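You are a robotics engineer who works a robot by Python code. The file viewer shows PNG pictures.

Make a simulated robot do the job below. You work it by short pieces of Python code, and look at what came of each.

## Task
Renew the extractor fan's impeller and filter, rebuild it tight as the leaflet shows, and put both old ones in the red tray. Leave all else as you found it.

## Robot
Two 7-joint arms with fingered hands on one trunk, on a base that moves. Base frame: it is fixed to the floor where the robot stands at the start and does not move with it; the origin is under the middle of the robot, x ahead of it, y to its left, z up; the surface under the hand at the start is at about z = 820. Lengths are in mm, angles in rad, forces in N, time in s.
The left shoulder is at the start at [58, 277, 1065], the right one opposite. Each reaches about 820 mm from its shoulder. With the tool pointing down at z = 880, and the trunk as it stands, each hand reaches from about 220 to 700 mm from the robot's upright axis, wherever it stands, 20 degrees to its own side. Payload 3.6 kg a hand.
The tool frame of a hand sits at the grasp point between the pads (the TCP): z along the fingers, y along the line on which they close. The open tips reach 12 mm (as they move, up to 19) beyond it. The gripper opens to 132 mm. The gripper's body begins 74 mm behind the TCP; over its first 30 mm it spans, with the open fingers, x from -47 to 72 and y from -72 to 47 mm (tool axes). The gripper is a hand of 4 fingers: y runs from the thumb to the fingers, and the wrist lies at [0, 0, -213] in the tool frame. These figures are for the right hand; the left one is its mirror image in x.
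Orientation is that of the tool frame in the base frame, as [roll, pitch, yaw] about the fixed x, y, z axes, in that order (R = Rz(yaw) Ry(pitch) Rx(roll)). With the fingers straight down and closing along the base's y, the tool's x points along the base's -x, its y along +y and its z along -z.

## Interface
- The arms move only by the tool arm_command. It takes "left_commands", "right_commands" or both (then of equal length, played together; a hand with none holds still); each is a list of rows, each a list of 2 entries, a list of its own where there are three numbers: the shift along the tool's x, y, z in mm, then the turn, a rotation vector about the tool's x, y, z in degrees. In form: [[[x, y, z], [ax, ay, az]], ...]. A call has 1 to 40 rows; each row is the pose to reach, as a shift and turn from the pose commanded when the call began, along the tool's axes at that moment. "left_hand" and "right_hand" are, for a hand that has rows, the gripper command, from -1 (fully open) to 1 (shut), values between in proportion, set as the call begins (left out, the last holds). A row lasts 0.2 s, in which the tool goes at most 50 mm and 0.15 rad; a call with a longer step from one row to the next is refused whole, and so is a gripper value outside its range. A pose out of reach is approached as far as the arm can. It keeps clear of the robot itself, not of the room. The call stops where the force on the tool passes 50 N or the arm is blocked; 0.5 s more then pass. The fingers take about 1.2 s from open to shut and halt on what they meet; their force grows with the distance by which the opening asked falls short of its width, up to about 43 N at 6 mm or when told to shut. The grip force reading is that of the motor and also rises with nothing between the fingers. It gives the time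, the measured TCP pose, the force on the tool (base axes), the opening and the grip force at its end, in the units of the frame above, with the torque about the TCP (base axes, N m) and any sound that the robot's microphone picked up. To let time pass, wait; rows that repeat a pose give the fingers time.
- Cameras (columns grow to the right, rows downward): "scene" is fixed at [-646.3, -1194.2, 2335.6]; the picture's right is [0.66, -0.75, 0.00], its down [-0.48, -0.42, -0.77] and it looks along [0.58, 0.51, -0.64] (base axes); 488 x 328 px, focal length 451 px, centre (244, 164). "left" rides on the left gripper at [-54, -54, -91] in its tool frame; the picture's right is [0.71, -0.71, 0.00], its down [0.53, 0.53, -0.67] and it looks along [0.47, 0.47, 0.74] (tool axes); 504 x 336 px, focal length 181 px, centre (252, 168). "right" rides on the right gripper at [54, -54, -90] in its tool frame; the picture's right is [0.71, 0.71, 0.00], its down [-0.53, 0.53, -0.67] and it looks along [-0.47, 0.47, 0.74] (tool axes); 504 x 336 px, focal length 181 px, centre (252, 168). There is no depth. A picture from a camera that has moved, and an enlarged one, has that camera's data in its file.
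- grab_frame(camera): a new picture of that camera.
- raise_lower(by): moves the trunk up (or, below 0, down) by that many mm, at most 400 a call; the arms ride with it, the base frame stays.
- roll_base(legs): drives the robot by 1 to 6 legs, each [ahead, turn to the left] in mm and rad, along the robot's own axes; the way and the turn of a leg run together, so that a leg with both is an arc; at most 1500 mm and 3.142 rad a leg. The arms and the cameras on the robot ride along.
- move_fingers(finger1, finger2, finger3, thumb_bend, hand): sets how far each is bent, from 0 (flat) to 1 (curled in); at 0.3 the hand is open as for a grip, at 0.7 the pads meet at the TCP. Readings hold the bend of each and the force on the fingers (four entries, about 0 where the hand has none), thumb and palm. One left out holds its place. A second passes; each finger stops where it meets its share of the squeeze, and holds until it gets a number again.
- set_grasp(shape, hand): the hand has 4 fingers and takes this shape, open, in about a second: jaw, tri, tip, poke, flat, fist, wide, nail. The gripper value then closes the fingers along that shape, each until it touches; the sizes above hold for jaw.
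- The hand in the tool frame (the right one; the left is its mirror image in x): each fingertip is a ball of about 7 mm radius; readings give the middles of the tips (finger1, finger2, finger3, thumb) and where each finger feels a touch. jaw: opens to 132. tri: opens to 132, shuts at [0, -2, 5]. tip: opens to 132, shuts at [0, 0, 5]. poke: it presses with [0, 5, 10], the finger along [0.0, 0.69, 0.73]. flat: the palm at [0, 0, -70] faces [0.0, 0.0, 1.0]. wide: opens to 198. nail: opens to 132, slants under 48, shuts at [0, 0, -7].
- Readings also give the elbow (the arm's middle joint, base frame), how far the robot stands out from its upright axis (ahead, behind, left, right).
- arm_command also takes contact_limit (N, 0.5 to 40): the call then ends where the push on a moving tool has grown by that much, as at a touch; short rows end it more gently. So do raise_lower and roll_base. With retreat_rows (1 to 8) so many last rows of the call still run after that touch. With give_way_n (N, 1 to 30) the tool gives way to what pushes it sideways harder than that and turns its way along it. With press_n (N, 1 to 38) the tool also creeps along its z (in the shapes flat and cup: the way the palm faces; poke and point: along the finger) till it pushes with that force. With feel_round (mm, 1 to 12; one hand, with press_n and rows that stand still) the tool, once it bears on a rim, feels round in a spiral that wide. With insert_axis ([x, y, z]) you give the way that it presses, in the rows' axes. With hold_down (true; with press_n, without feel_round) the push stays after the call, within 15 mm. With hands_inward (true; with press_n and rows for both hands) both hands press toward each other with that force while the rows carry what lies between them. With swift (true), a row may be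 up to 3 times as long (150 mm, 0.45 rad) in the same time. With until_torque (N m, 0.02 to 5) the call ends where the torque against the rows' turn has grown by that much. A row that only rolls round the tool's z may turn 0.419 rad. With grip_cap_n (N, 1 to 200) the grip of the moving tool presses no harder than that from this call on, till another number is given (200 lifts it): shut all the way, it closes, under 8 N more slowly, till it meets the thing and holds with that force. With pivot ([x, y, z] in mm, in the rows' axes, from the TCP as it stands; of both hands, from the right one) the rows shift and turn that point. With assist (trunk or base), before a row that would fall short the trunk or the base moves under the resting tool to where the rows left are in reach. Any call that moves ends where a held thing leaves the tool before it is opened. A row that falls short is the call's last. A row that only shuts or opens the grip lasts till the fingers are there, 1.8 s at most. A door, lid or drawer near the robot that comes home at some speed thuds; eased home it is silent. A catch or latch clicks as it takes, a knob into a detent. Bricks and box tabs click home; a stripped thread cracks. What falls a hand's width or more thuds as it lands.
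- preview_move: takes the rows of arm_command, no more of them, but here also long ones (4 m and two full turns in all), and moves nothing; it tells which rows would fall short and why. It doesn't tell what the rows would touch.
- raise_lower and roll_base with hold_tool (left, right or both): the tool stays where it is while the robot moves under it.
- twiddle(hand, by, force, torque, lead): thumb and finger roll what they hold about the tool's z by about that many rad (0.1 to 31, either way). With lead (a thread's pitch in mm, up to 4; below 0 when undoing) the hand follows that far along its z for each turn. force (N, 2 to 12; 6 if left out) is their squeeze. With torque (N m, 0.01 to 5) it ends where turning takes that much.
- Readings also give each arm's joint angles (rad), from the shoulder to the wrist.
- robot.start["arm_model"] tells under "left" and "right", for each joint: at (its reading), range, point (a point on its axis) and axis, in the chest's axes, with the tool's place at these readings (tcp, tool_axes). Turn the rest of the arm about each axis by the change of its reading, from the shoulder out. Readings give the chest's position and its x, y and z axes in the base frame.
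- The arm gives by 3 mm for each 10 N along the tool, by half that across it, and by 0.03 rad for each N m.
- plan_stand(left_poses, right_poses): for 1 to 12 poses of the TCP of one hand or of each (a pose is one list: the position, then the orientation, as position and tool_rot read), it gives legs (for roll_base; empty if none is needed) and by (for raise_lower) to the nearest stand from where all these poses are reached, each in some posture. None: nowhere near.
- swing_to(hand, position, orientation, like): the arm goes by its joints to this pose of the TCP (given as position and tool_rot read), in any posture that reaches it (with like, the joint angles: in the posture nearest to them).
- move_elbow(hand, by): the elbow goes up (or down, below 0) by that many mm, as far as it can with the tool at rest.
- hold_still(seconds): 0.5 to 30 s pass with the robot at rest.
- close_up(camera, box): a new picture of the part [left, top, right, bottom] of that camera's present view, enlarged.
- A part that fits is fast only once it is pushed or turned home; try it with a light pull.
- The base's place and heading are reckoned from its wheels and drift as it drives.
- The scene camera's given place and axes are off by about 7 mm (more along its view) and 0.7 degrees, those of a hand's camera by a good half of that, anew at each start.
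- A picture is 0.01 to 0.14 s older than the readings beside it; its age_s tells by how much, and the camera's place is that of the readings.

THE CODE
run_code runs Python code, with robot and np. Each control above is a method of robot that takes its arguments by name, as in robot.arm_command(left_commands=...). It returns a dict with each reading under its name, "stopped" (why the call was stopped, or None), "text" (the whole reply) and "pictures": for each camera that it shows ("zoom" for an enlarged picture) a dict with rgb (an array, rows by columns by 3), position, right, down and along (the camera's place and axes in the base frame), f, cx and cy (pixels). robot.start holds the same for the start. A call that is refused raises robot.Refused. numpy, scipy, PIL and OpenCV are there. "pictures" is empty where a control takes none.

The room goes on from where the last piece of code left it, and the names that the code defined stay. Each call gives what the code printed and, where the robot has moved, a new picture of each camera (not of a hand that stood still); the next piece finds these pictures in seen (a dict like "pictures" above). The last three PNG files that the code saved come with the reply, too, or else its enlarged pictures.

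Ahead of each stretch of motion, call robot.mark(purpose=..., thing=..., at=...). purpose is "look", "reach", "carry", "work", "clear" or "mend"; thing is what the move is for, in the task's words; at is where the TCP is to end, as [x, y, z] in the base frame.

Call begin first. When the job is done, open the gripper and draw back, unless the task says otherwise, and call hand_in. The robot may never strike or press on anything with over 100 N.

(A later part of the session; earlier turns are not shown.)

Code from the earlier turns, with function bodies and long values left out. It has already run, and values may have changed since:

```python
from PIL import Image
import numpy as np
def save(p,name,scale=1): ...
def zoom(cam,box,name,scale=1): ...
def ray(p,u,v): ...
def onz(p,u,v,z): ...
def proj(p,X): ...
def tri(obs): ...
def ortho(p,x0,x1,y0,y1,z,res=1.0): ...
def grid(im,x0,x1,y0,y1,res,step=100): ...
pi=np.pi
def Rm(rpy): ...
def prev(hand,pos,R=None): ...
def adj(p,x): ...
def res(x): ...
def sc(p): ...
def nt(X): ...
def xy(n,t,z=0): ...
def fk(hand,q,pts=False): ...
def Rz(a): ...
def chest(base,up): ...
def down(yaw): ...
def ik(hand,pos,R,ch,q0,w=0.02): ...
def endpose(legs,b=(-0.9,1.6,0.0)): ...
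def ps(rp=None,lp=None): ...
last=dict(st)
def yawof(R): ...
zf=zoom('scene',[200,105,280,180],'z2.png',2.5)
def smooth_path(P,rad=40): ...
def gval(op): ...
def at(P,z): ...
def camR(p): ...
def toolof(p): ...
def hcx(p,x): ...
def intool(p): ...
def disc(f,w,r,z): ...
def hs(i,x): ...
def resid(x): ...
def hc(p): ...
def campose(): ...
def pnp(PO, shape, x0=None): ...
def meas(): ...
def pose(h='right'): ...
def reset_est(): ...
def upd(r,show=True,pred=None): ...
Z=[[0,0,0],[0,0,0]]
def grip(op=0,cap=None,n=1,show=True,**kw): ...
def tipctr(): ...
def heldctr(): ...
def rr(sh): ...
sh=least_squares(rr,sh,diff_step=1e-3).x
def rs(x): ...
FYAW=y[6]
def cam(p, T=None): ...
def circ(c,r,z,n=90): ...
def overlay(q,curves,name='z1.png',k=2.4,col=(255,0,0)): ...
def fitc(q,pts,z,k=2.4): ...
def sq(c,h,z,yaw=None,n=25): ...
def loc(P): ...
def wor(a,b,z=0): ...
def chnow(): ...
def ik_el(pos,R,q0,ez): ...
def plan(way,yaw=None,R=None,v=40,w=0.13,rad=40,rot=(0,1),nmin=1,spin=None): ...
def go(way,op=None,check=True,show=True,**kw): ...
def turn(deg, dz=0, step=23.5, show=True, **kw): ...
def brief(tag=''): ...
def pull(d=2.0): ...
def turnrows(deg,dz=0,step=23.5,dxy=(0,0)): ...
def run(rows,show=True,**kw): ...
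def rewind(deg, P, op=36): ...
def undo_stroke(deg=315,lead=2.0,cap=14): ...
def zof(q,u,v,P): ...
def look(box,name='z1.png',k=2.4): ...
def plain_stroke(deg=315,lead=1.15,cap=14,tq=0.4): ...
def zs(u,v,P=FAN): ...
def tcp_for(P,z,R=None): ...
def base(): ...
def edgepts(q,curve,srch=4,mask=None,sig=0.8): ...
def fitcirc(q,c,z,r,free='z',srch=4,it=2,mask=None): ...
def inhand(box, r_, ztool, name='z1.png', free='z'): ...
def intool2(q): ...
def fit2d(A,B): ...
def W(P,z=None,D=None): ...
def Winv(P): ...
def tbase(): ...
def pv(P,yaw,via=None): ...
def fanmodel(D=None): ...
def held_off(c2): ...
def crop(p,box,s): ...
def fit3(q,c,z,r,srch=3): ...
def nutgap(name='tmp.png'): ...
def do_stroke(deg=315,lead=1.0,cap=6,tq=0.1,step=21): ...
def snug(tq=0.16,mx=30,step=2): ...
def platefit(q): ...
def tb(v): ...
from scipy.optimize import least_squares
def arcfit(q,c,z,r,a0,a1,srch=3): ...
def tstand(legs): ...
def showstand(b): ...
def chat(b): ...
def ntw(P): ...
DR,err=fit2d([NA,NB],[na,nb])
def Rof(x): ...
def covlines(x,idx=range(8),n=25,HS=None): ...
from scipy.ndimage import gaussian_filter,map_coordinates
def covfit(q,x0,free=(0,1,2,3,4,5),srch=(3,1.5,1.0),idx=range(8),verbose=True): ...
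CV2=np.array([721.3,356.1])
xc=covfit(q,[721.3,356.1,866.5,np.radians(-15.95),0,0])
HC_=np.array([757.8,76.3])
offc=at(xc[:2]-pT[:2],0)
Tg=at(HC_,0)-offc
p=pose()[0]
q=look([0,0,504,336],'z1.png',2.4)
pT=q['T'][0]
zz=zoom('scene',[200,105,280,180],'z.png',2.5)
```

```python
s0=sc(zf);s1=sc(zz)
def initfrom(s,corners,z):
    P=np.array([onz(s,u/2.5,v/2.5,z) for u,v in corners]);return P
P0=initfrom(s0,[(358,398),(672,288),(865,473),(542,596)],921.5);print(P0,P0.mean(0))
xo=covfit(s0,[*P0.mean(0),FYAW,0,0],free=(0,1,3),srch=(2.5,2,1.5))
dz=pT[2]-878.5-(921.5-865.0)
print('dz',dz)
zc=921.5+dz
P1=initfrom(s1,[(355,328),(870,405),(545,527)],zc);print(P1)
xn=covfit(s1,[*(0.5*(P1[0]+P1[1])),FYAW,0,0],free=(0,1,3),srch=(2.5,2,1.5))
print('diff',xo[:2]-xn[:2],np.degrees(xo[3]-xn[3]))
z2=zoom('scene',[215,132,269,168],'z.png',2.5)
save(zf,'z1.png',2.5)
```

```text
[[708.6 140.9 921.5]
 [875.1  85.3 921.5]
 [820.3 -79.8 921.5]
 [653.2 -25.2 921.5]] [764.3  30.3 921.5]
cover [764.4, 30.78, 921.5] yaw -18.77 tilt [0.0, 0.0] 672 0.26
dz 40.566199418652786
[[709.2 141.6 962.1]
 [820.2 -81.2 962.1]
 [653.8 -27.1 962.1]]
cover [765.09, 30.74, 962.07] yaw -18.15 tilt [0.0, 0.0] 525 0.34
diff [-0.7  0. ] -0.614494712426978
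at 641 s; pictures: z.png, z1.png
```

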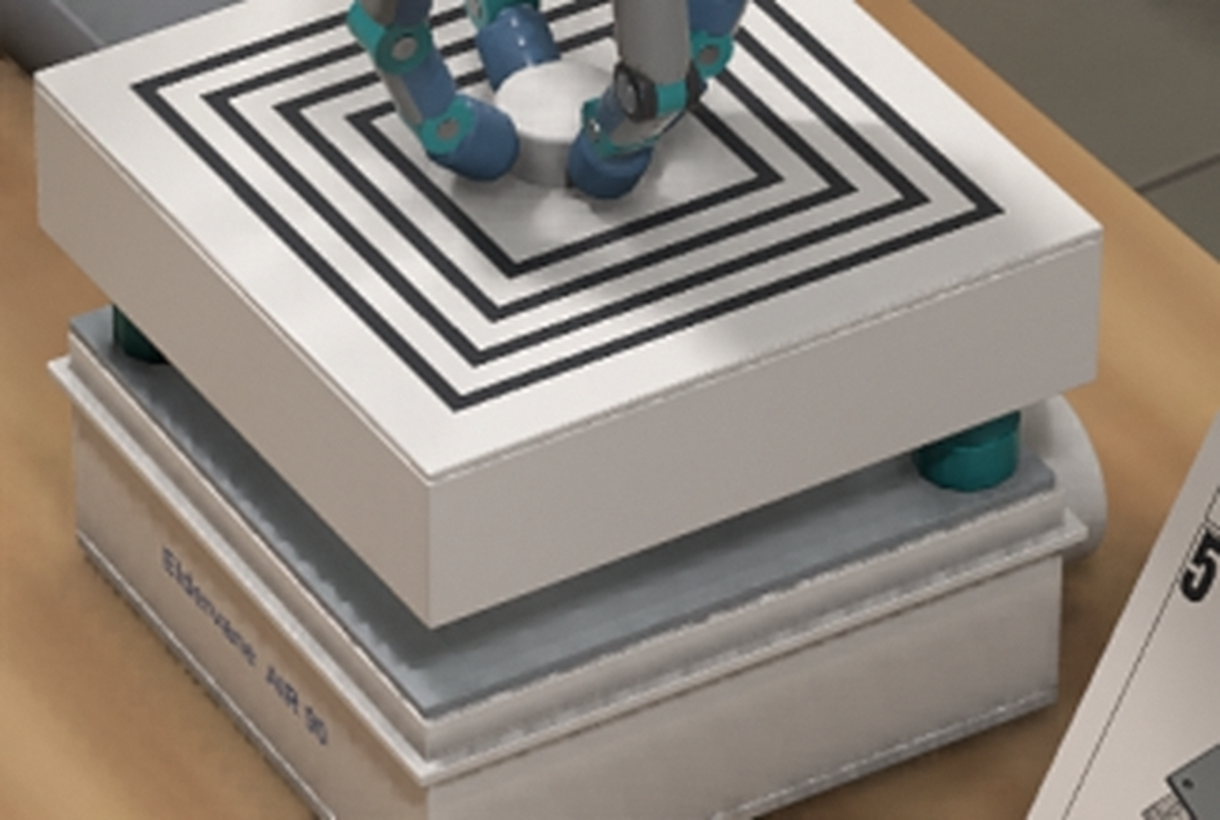

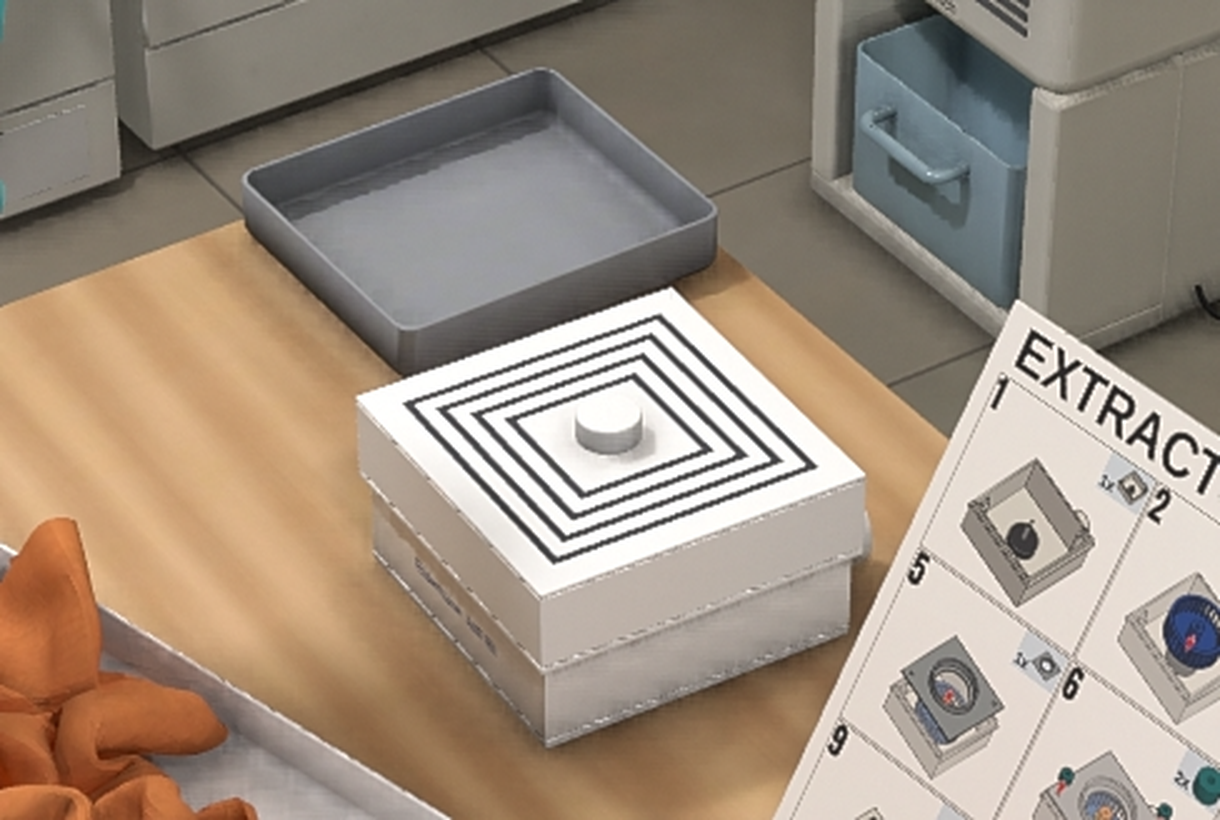

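```python
p=pose()[0];T=p+[-0.6,0.2,0]
go([at(T,958),at(T,933)],spin=-0.75,rot=(0,0.35),v=7,rad=5,show=False,contact_limit=5);brief('contact')
zz=zoom('scene',[215,132,269,168],'z.png',2.5)
```

```text
contact t 643.4 pos [758.   74.3 944.4] F [-0.5, -0.5, 0.6] T [-0.02, -0.03, -0.05] w 23.5 gf 24.9 ctr [0.3 1.  4. ] q7 -0.557 stop stopped in row 8 (right hand): the force on the tool changed by as much as was asked; the commanded pose now lies on the row's line, as far along as the tool got []
at 643 s; pictures: scene, right, z.png
```

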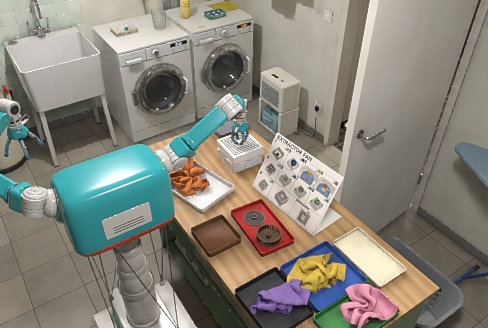

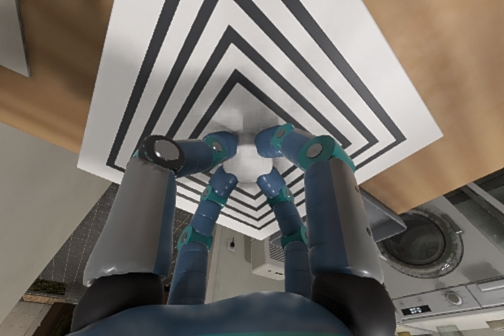

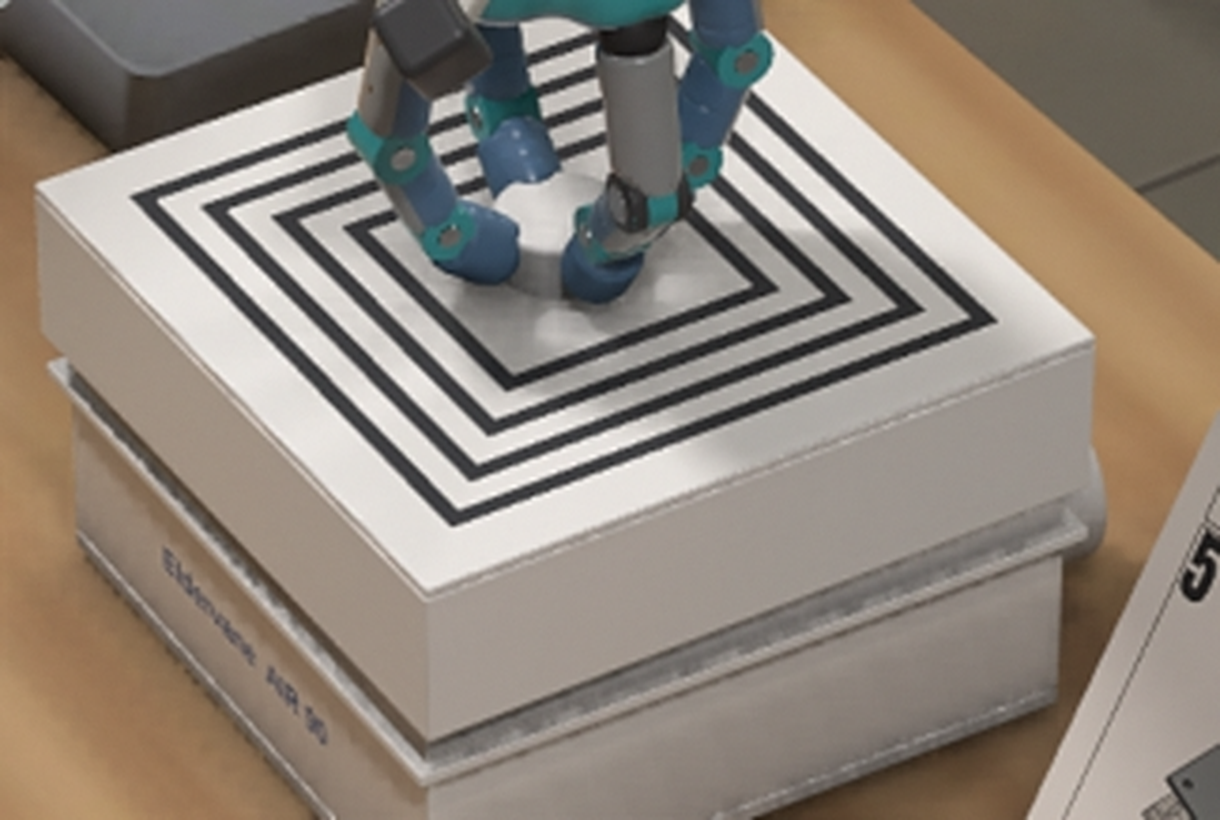

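```python
q=look([0,0,504,336],'z1.png',2.4);pT=q['T'][0]
xh=covfit(q,[pT[0]+offc[0],pT[1]+offc[1],pT[2]-11,np.radians(-15.4),0,0]);print(pT)
z2=zoom('scene',[200,105,280,180],'z1.png',2.5);s1=sc(z2)
for zc in (930.5,931.5,932.5):
    xn=covfit(s1,[*xo[:2],zc,xo[3],0,0],free=(0,1,3),srch=(2.5,2,1.5))
a=zoom('scene',[224,153,242,167],'z.png',2.5)
b=zoom('scene',[255,146,270,158],'z1.png',2.5)
c=zoom('scene',[212,143,228,155],'z2.png',2.5)
```

```text
cover [757.41, 75.56, 932.56] yaw -14.69 tilt [0.17, -0.16] 423 0.06
[757.7  74.8 944.4]
cover [764.66, 31.62, 930.5] yaw -17.93 tilt [0.0, 0.0] 536 0.27
cover [763.68, 30.74, 931.5] yaw -17.93 tilt [0.0, 0.0] 535 0.26
cover [762.72, 29.87, 932.5] yaw -17.93 tilt [0.0, 0.0] 535 0.26
at 643 s; pictures: z.png, z1.png, z2.png
```

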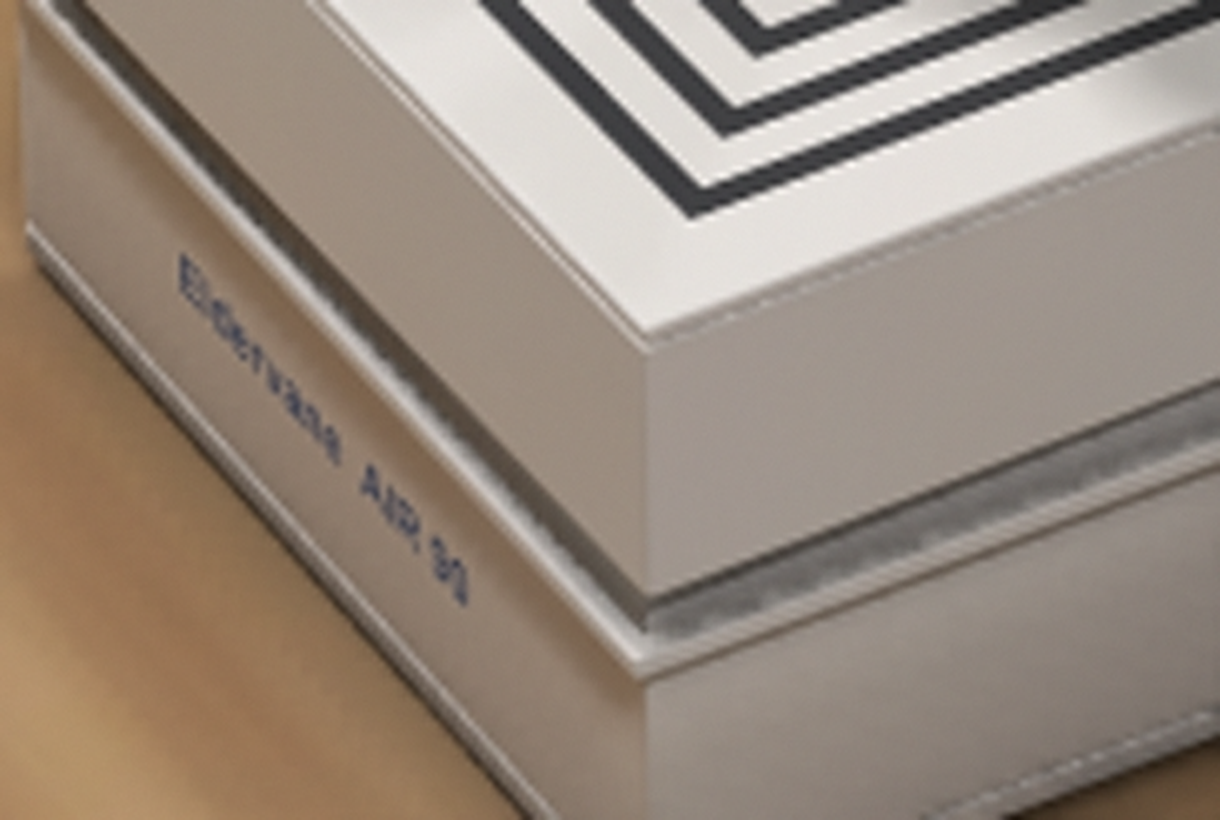

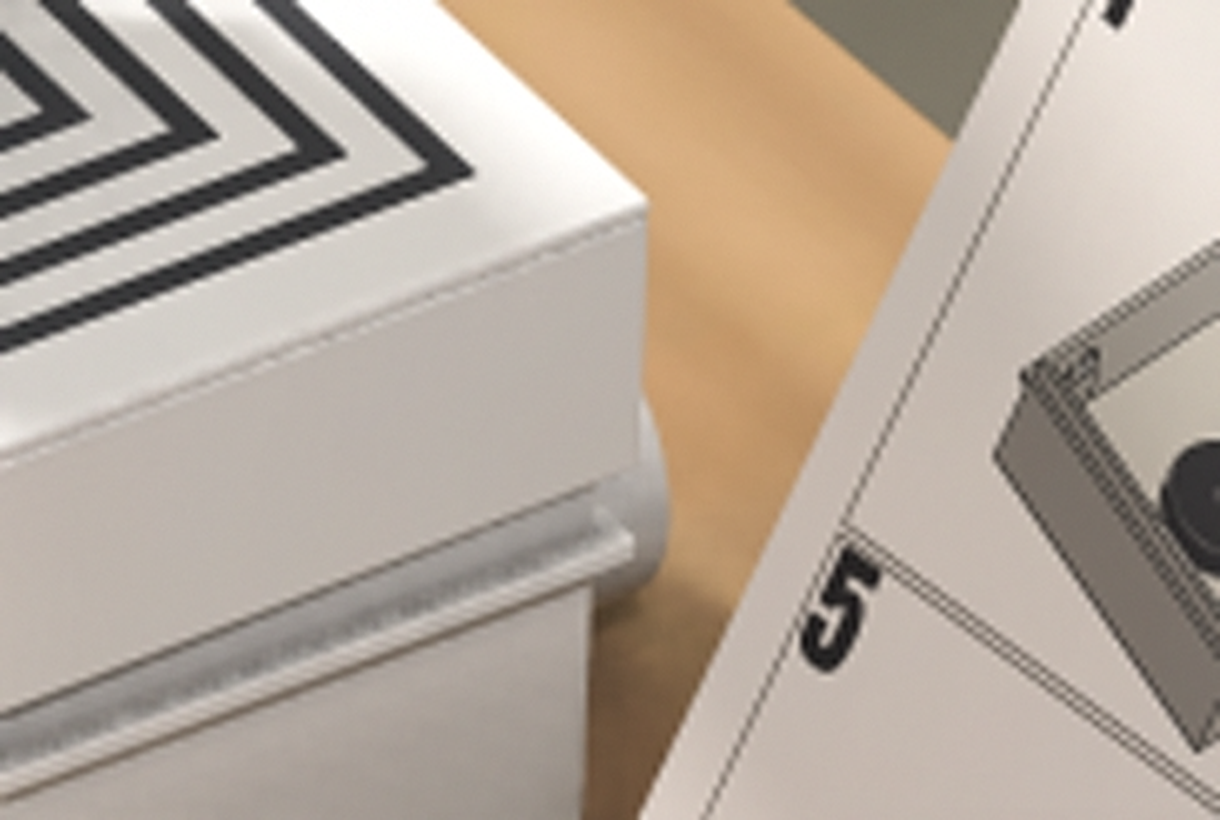

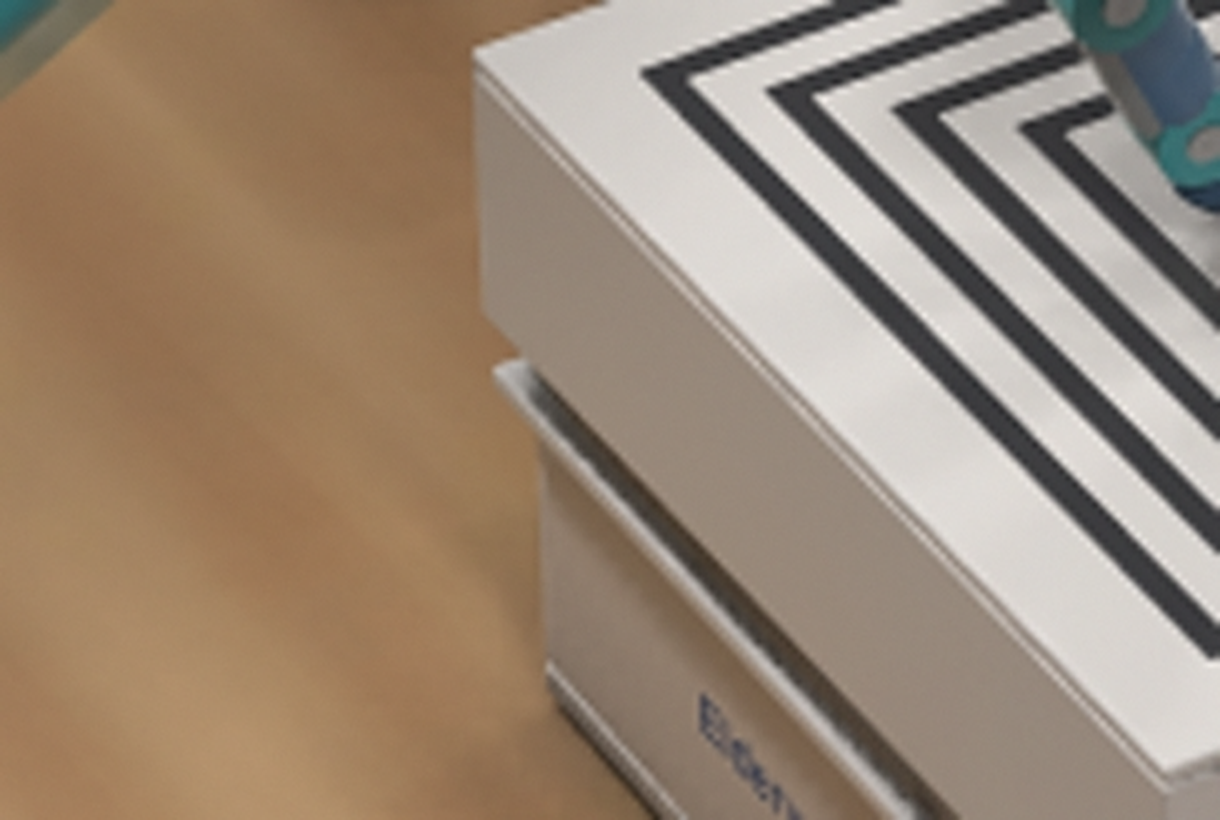

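```python
robot.mark(purpose='work',thing='cover',at=at(pose()[0],935).round(1).tolist())
run([[[0,0,-3],[0,0,0.2]],[[0,0,-3],[0,0,0.9]]],show=False);brief('eased')
q=look([0,0,504,336],'z1.png',2.4);pT=q['T'][0]
xh=covfit(q,[pT[0]+offc[0],pT[1]+offc[1],pT[2]-11.5,np.radians(-15.4),0,0]);print(pT)
z2=zoom('scene',[200,105,280,180],'z1.png',2.5);s1=sc(z2)
for zc in (933,934):
    xn=covfit(s1,[*xo[:2],zc,xo[3],0,0],free=(0,1,3),srch=(2.5,2,1.5))
```

```text
eased t 644.3 pos [756.4  76.4 946.2] F [-0.5, -0.4, -1.9] T [0.0, 0.01, -0.01] w 23.4 gf 24.7 ctr [0.3 1.  4. ] q7 -0.541 stop None []
cover [756.87, 76.09, 935.15] yaw -15.38 tilt [0.13, 0.18] 421 0.05
[757.1  75.4 947. ]
cover [764.49, 31.47, 933.0] yaw -18.78 tilt [0.0, 0.0] 534 0.27
cover [763.51, 30.61, 934.0] yaw -18.77 tilt [0.0, 0.0] 534 0.26
at 644 s; pictures: scene, z1.png
```

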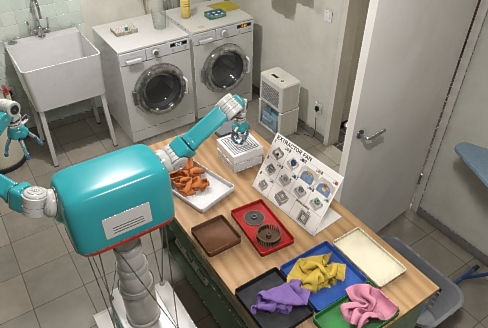

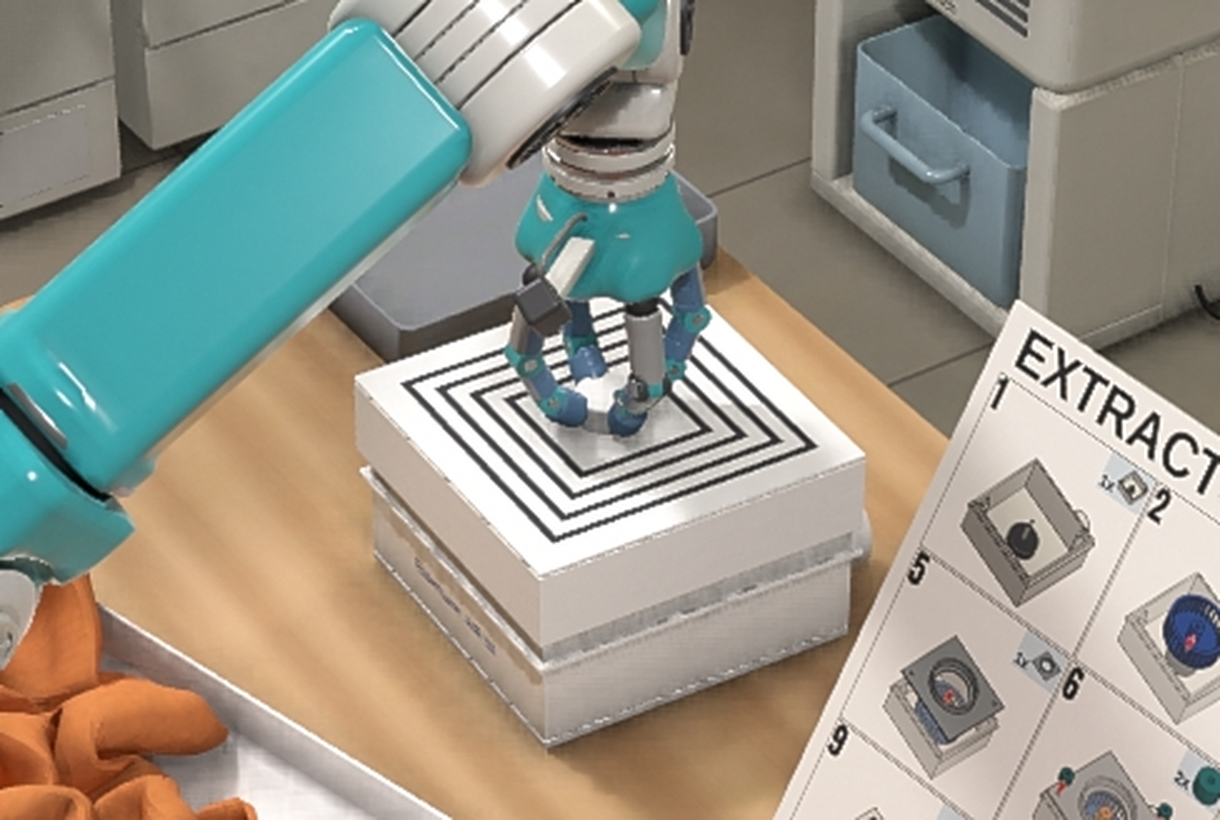

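```python
p=pose()[0];T=p+[0.5,-0.1,0]
go([at(T,p[2]-1),at(T,932)],v=3.5,rad=1,show=False,contact_limit=6);brief('contact')
z2=zoom('scene',[200,105,280,180],'z1.png',2.5);s1=sc(z2)
q=look([0,0,504,336],'z.png',2.4);pT=q['T'][0]
xh=covfit(q,[pT[0]+offc[0],pT[1]+offc[1],pT[2]-11.5,np.radians(-15.4),0,0]);print(pT)
xn=covfit(s1,[*xo[:2],xh[2]-1.6,xo[3],0,0],free=(0,1,3),srch=(2.5,2,1.5))
a=zoom('scene',[215,132,269,168],'z.png',2.5)
```

```text
contact t 645.8 pos [757.   75.3 935.3] F [0.2, 0.0, 2.7] T [0.11, -0.13, 0.0] w 23.1 gf 25.0 ctr [0.3 1.2 4.1] q7 -0.536 stop None ['heard: snap']
cover [757.07, 76.1, 923.44] yaw -15.24 tilt [0.18, -0.11] 419 0.05
[757.3  75.4 935.8]
cover [763.8, 30.35, 921.84] yaw -18.43 tilt [0.0, 0.0] 533 0.26
at 646 s; pictures: scene, right, z1.png, z.png
```

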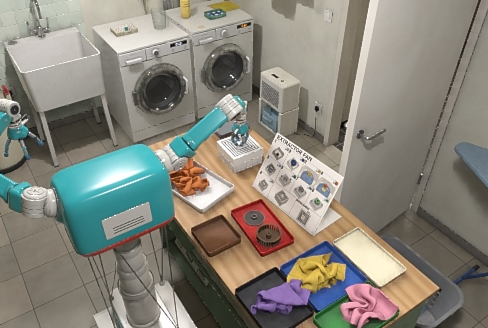

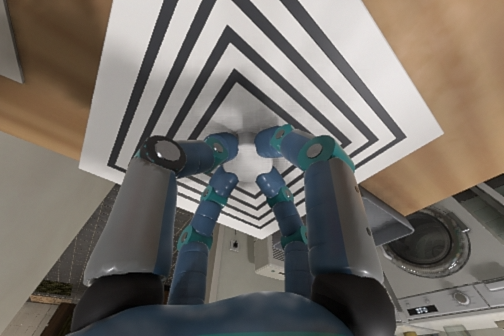

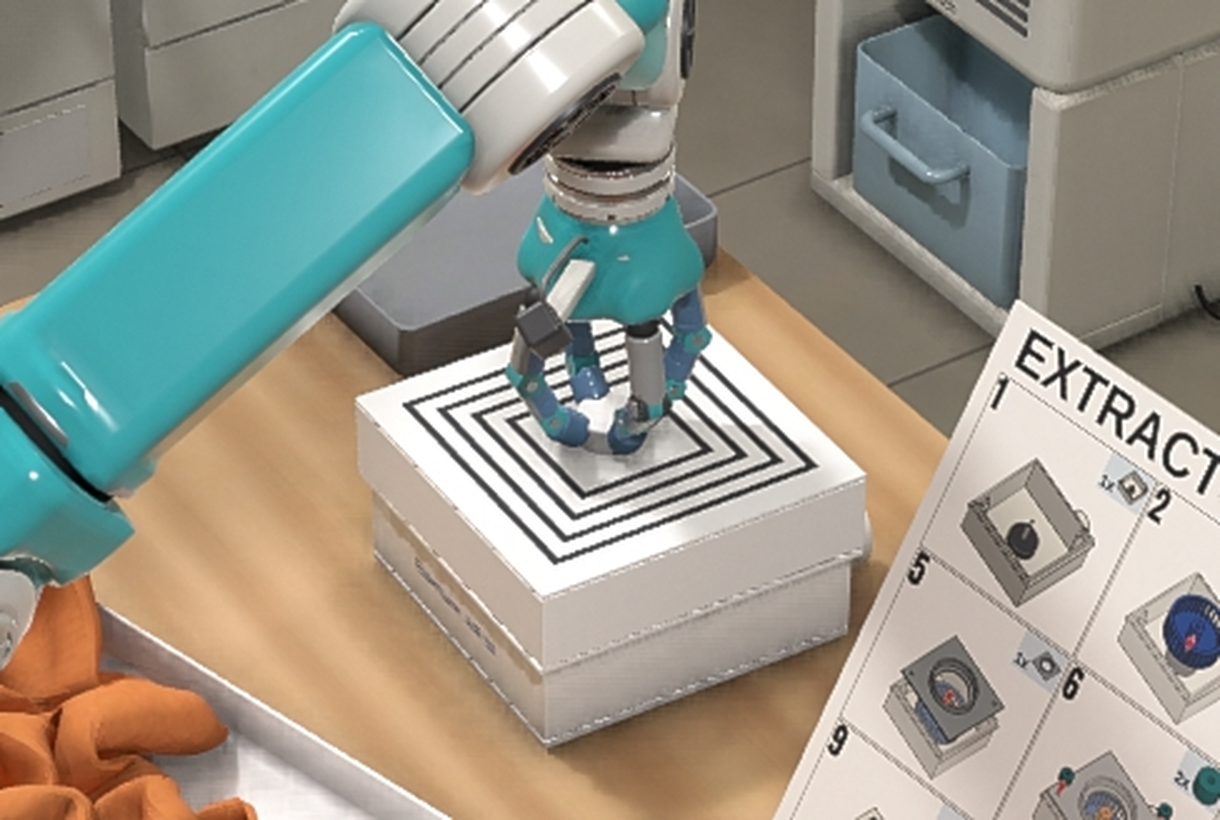

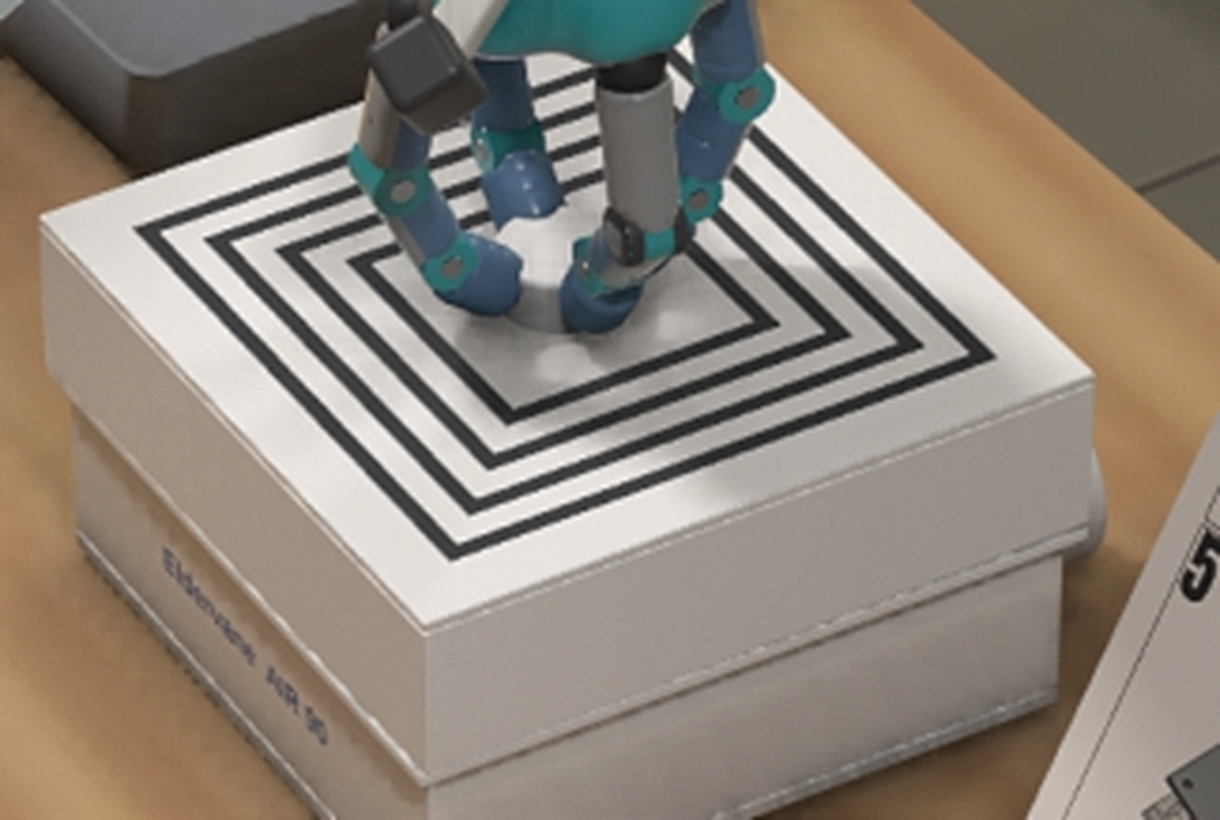

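```python
run([[[0,0,1.5],[0,0,0]],[[0,0,3],[0,0,0]],[[0,0,3],[0,0,0]]],show=False);brief('press')
run([[[0,0,-3],[0,0,0]],[[0,0,-5.5],[0,0,0]],[[0,0,-7],[0,0,0]],[[0,0,-7],[0,0,0]],[[0,0,-7],[0,0,0]]],show=False);brief('pull')
z2=zoom('scene',[200,105,280,180],'z1.png',2.5);s1=sc(z2)
xn=covfit(s1,[*xo[:2],921.5,xo[3],0,0],free=(0,1,3),srch=(2.5,2,1.5));print(xo[:2])
```

```text
press t 646.5 pos [757.   75.3 935.2] F [-2.4, -1.7, 11.1] T [0.17, -0.08, -0.01] w 23.2 gf 24.8 ctr [0.3 1.2 4.1] q7 -0.536 stop None []
pull t 647.6 pos [757.1  75.3 935.4] F [-1.5, 0.3, -2.5] T [0.05, -0.13, -0.01] w 23.1 gf 25.1 ctr [0.3 1.2 4.1] q7 -0.539 stop None []
cover [764.13, 30.65, 921.5] yaw -18.43 tilt [0.0, 0.0] 534 0.26
[764.4  30.8]
at 648 s; pictures: scene, z1.png
```

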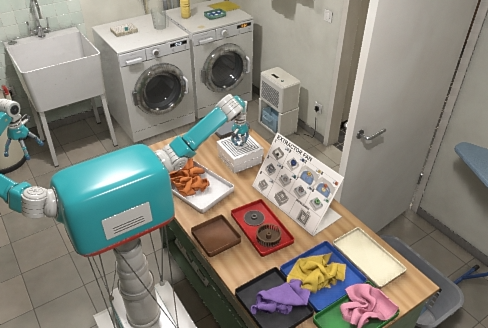

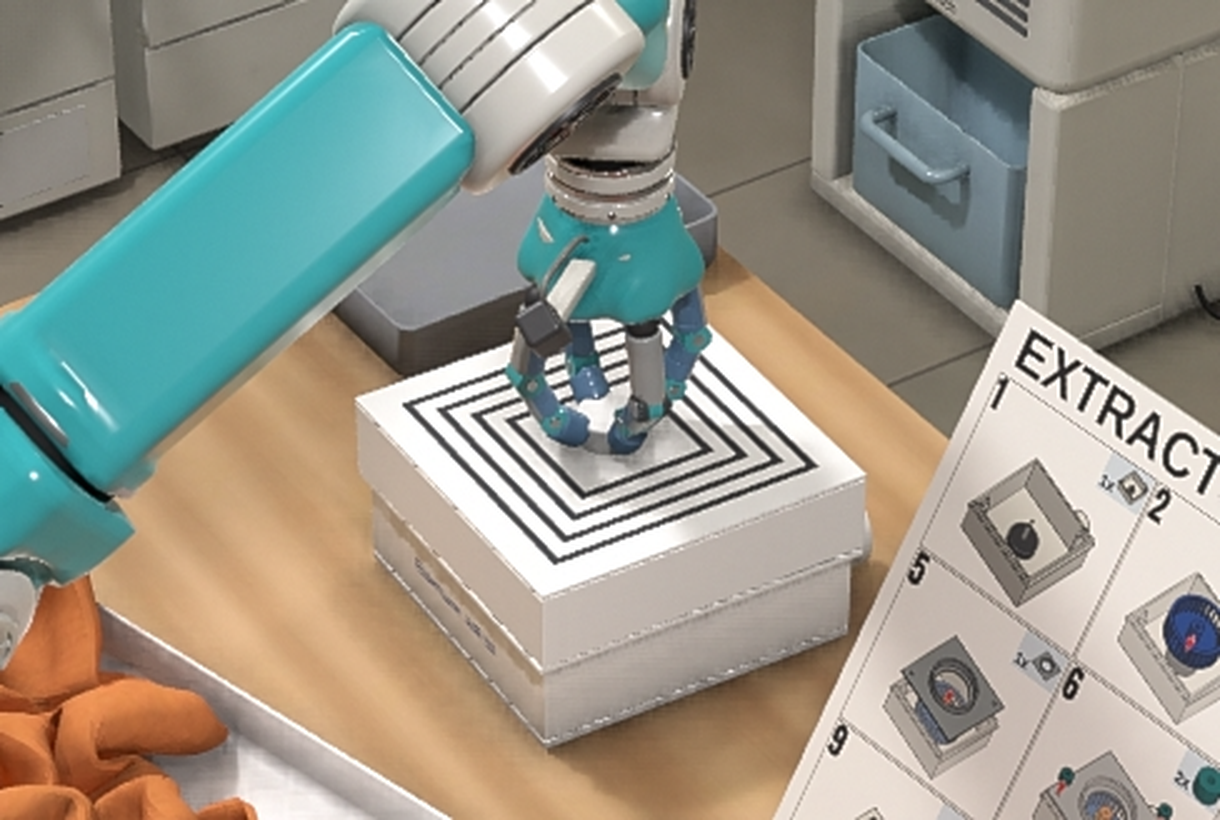

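```python
run([[[0,0,-1.2],[0,0,0]]]*4,show=False);brief('pull')
z2=zoom('scene',[200,105,280,180],'z1.png',2.5);s1=sc(z2)
xn=covfit(s1,[*xo[:2],921.5,xo[3],0,0],free=(0,1,3),srch=(2.5,2,1.5));print(xo[:2])
```

```text
pull t 648.5 pos [757.1  75.3 935.4] F [-2.6, 1.1, -5.2] T [0.06, -0.13, -0.02] w 23.1 gf 25.1 ctr [0.3 1.2 4.1] q7 -0.539 stop None []
cover [764.13, 30.64, 921.5] yaw -18.42 tilt [0.0, 0.0] 536 0.26
[764.4  30.8]
at 649 s; pictures: scene, z1.png
```

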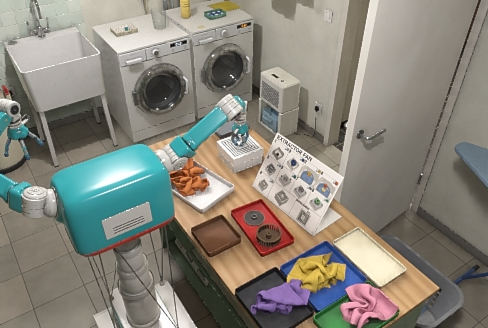

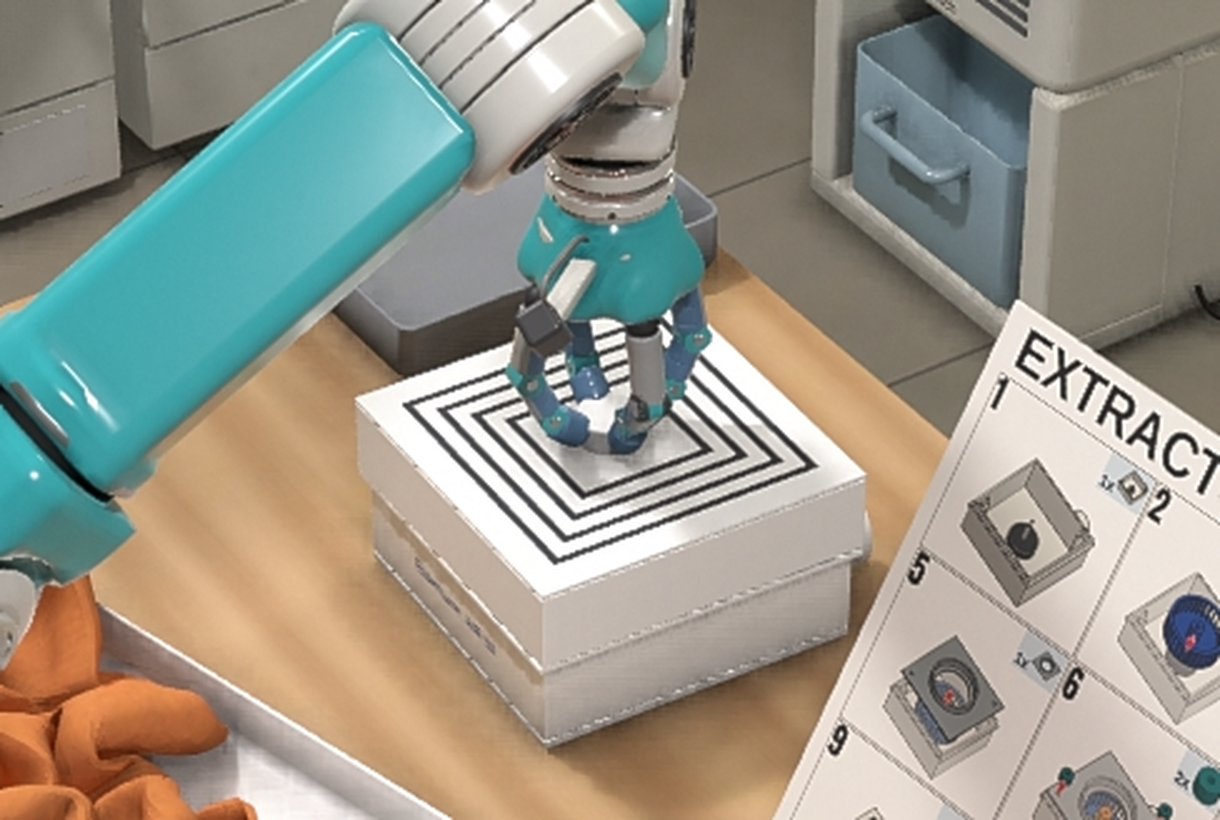

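```python
E_=W(xy(500,420,1080))
robot.mark(purpose='clear',thing='cover',at=E_.round(1).tolist())
run([Z]*3,show=False,right_hand=-1);brief('released')
p=pose()[0]
go([at(p,1030),E_],show=False,rad=60);brief()
a=zoom('scene',[200,105,280,180],'z.png',2.5);s1=sc(a)
xn=covfit(s1,[*xo[:2],921.5,xo[3],0,0],free=(0,1,3),srch=(2.5,2,1.5))
b=zoom('scene',[130,100,440,328],'z1.png',2.5)
st=robot.start['pictures']['scene']['rgb'];nw=robot.grab_frame(camera='scene')['pictures']['scene']['rgb']
Image.fromarray(np.concatenate([np.asarray(st),np.asarray(nw)],0).astype(np.uint8)).resize((976,1312),Image.BICUBIC).save('z2.png')
```

```text
released t 650.5 pos [756.5  75.2 934.9] F [0.3, -0.1, 0.4] T [0.01, -0.02, -0.01] w 130.8 gf 0.1 ctr [0.6 0.6 5.1] q7 -0.536 stop None []
 t 653.4 pos [ 581.7  302.  1081.8] F [-0.8, 0.0, 0.0] T [-0.06, -0.03, 0.01] w 130.5 gf 0.0 ctr [0.2 0.6 5.1] q7 0.253 stop None []
cover [764.1, 30.64, 921.5] yaw -18.43 tilt [0.0, 0.0] 672 0.26
at 653 s; pictures: scene, right, z.png, z1.png, z2.png
```

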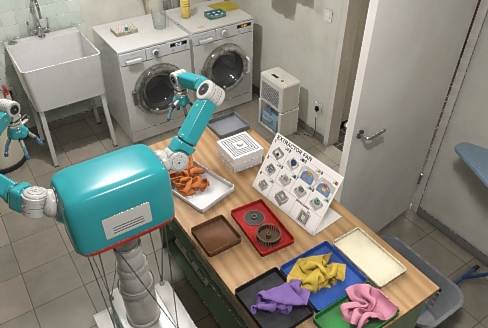

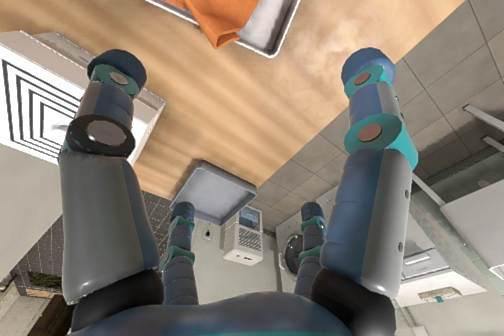

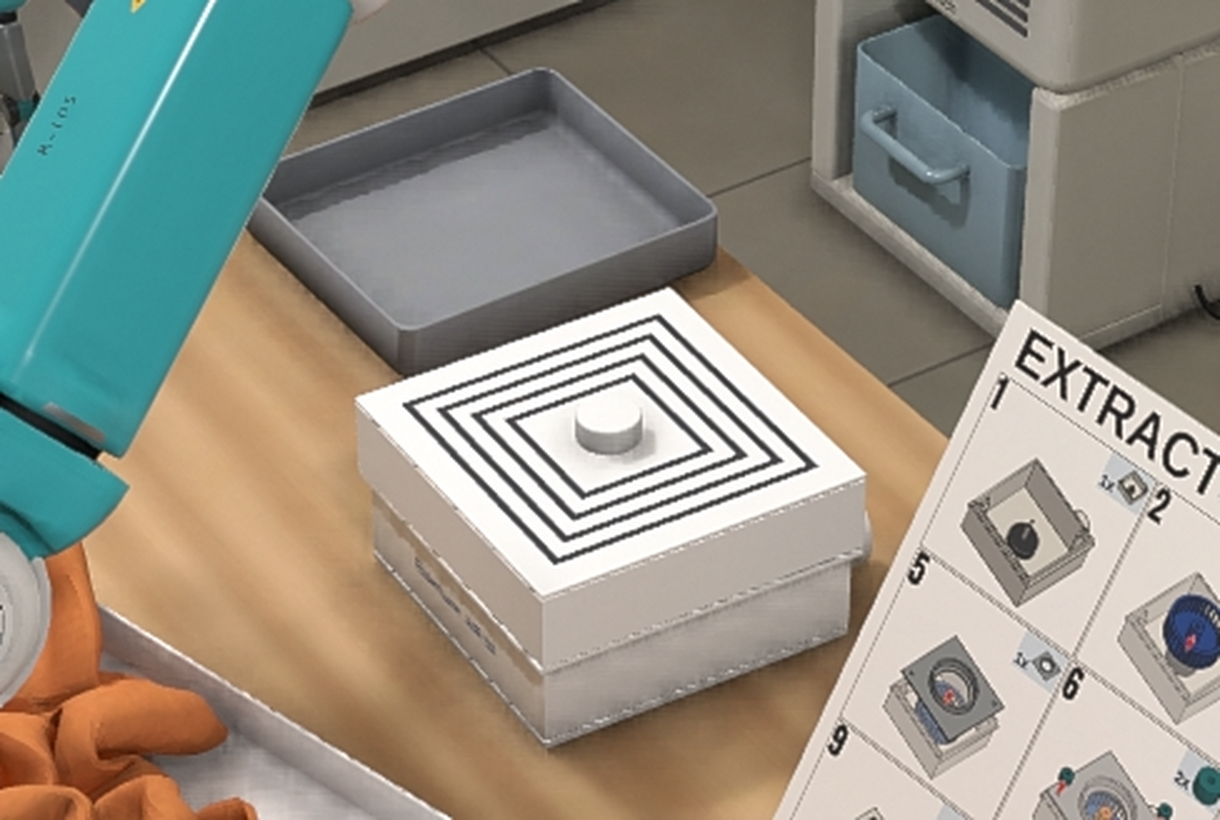

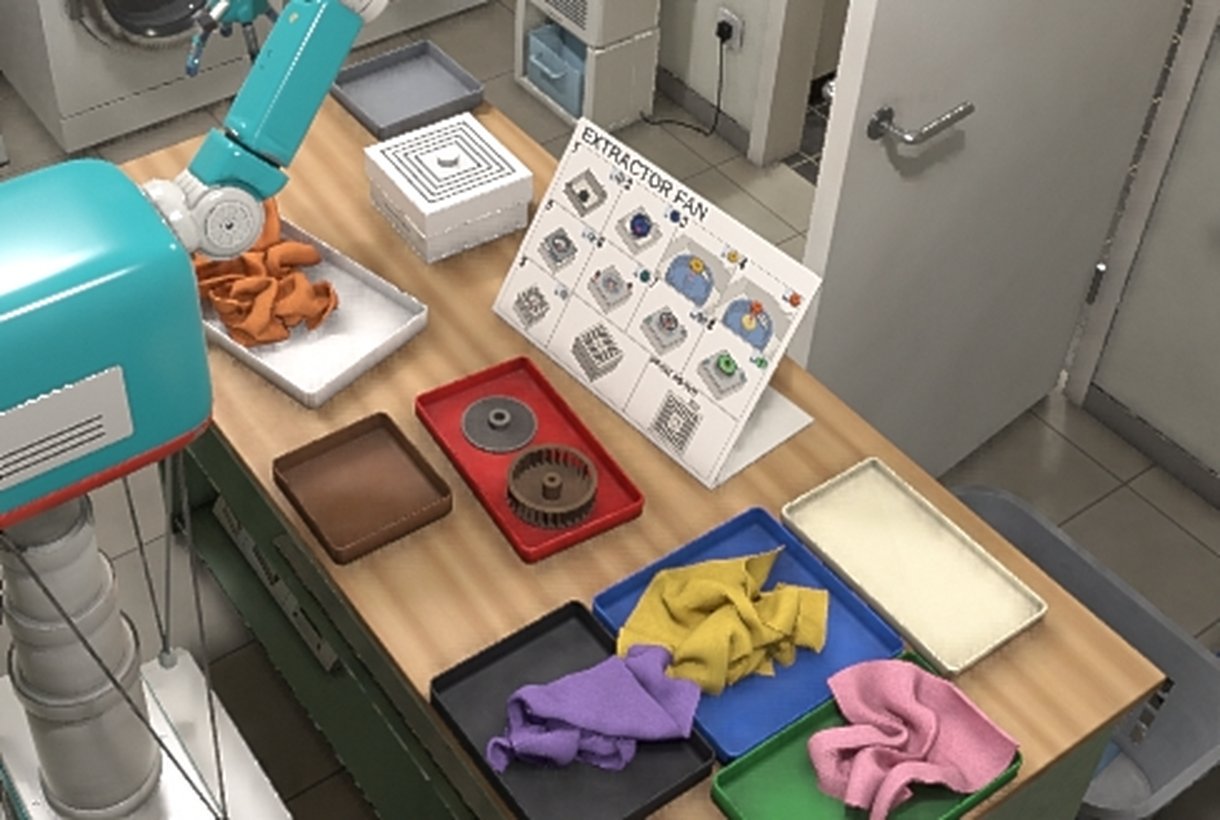

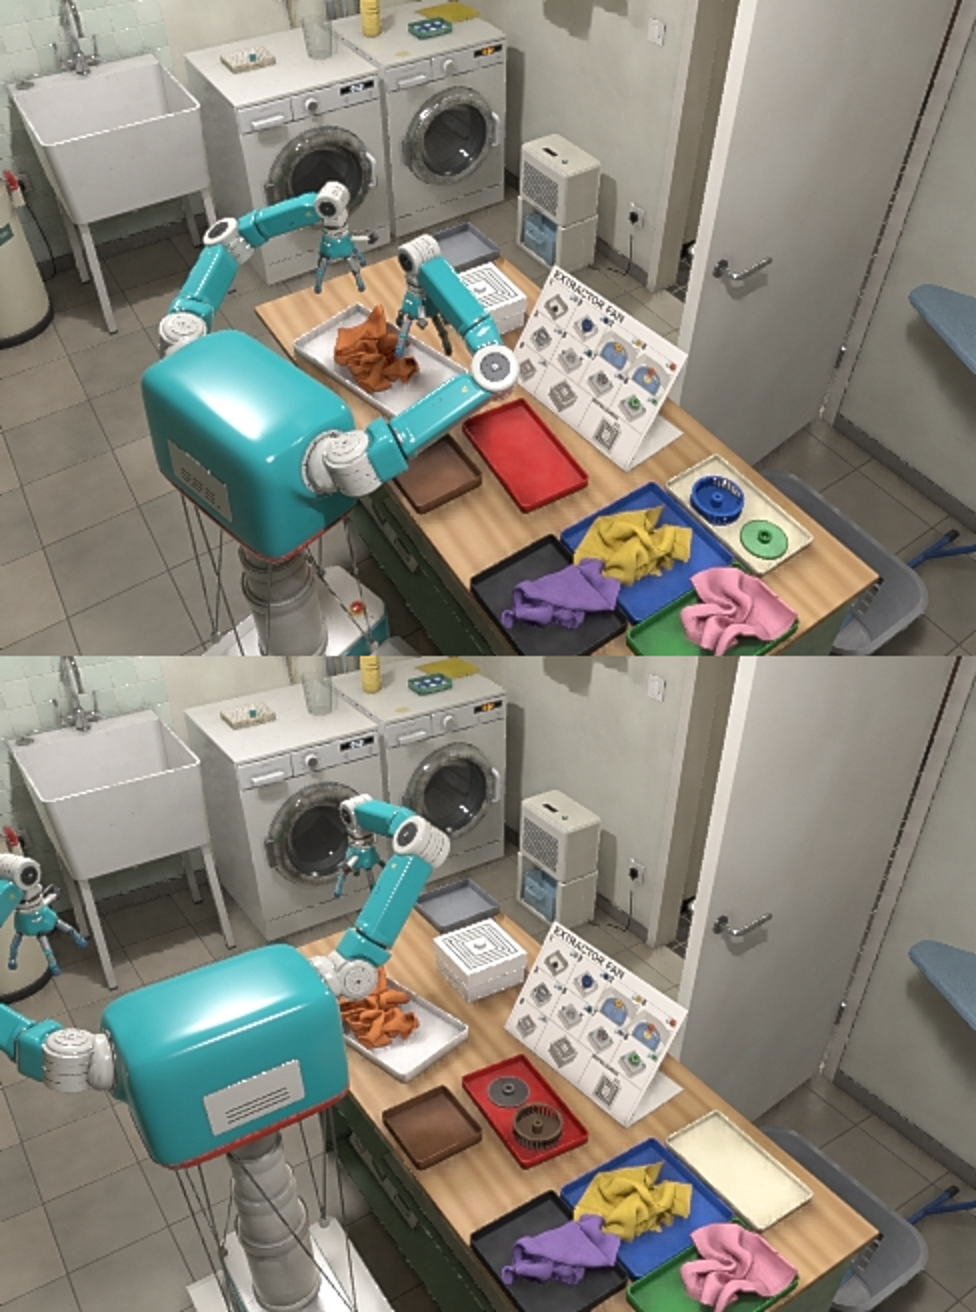

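Request:
hand_in()

```text
Handed in.
```

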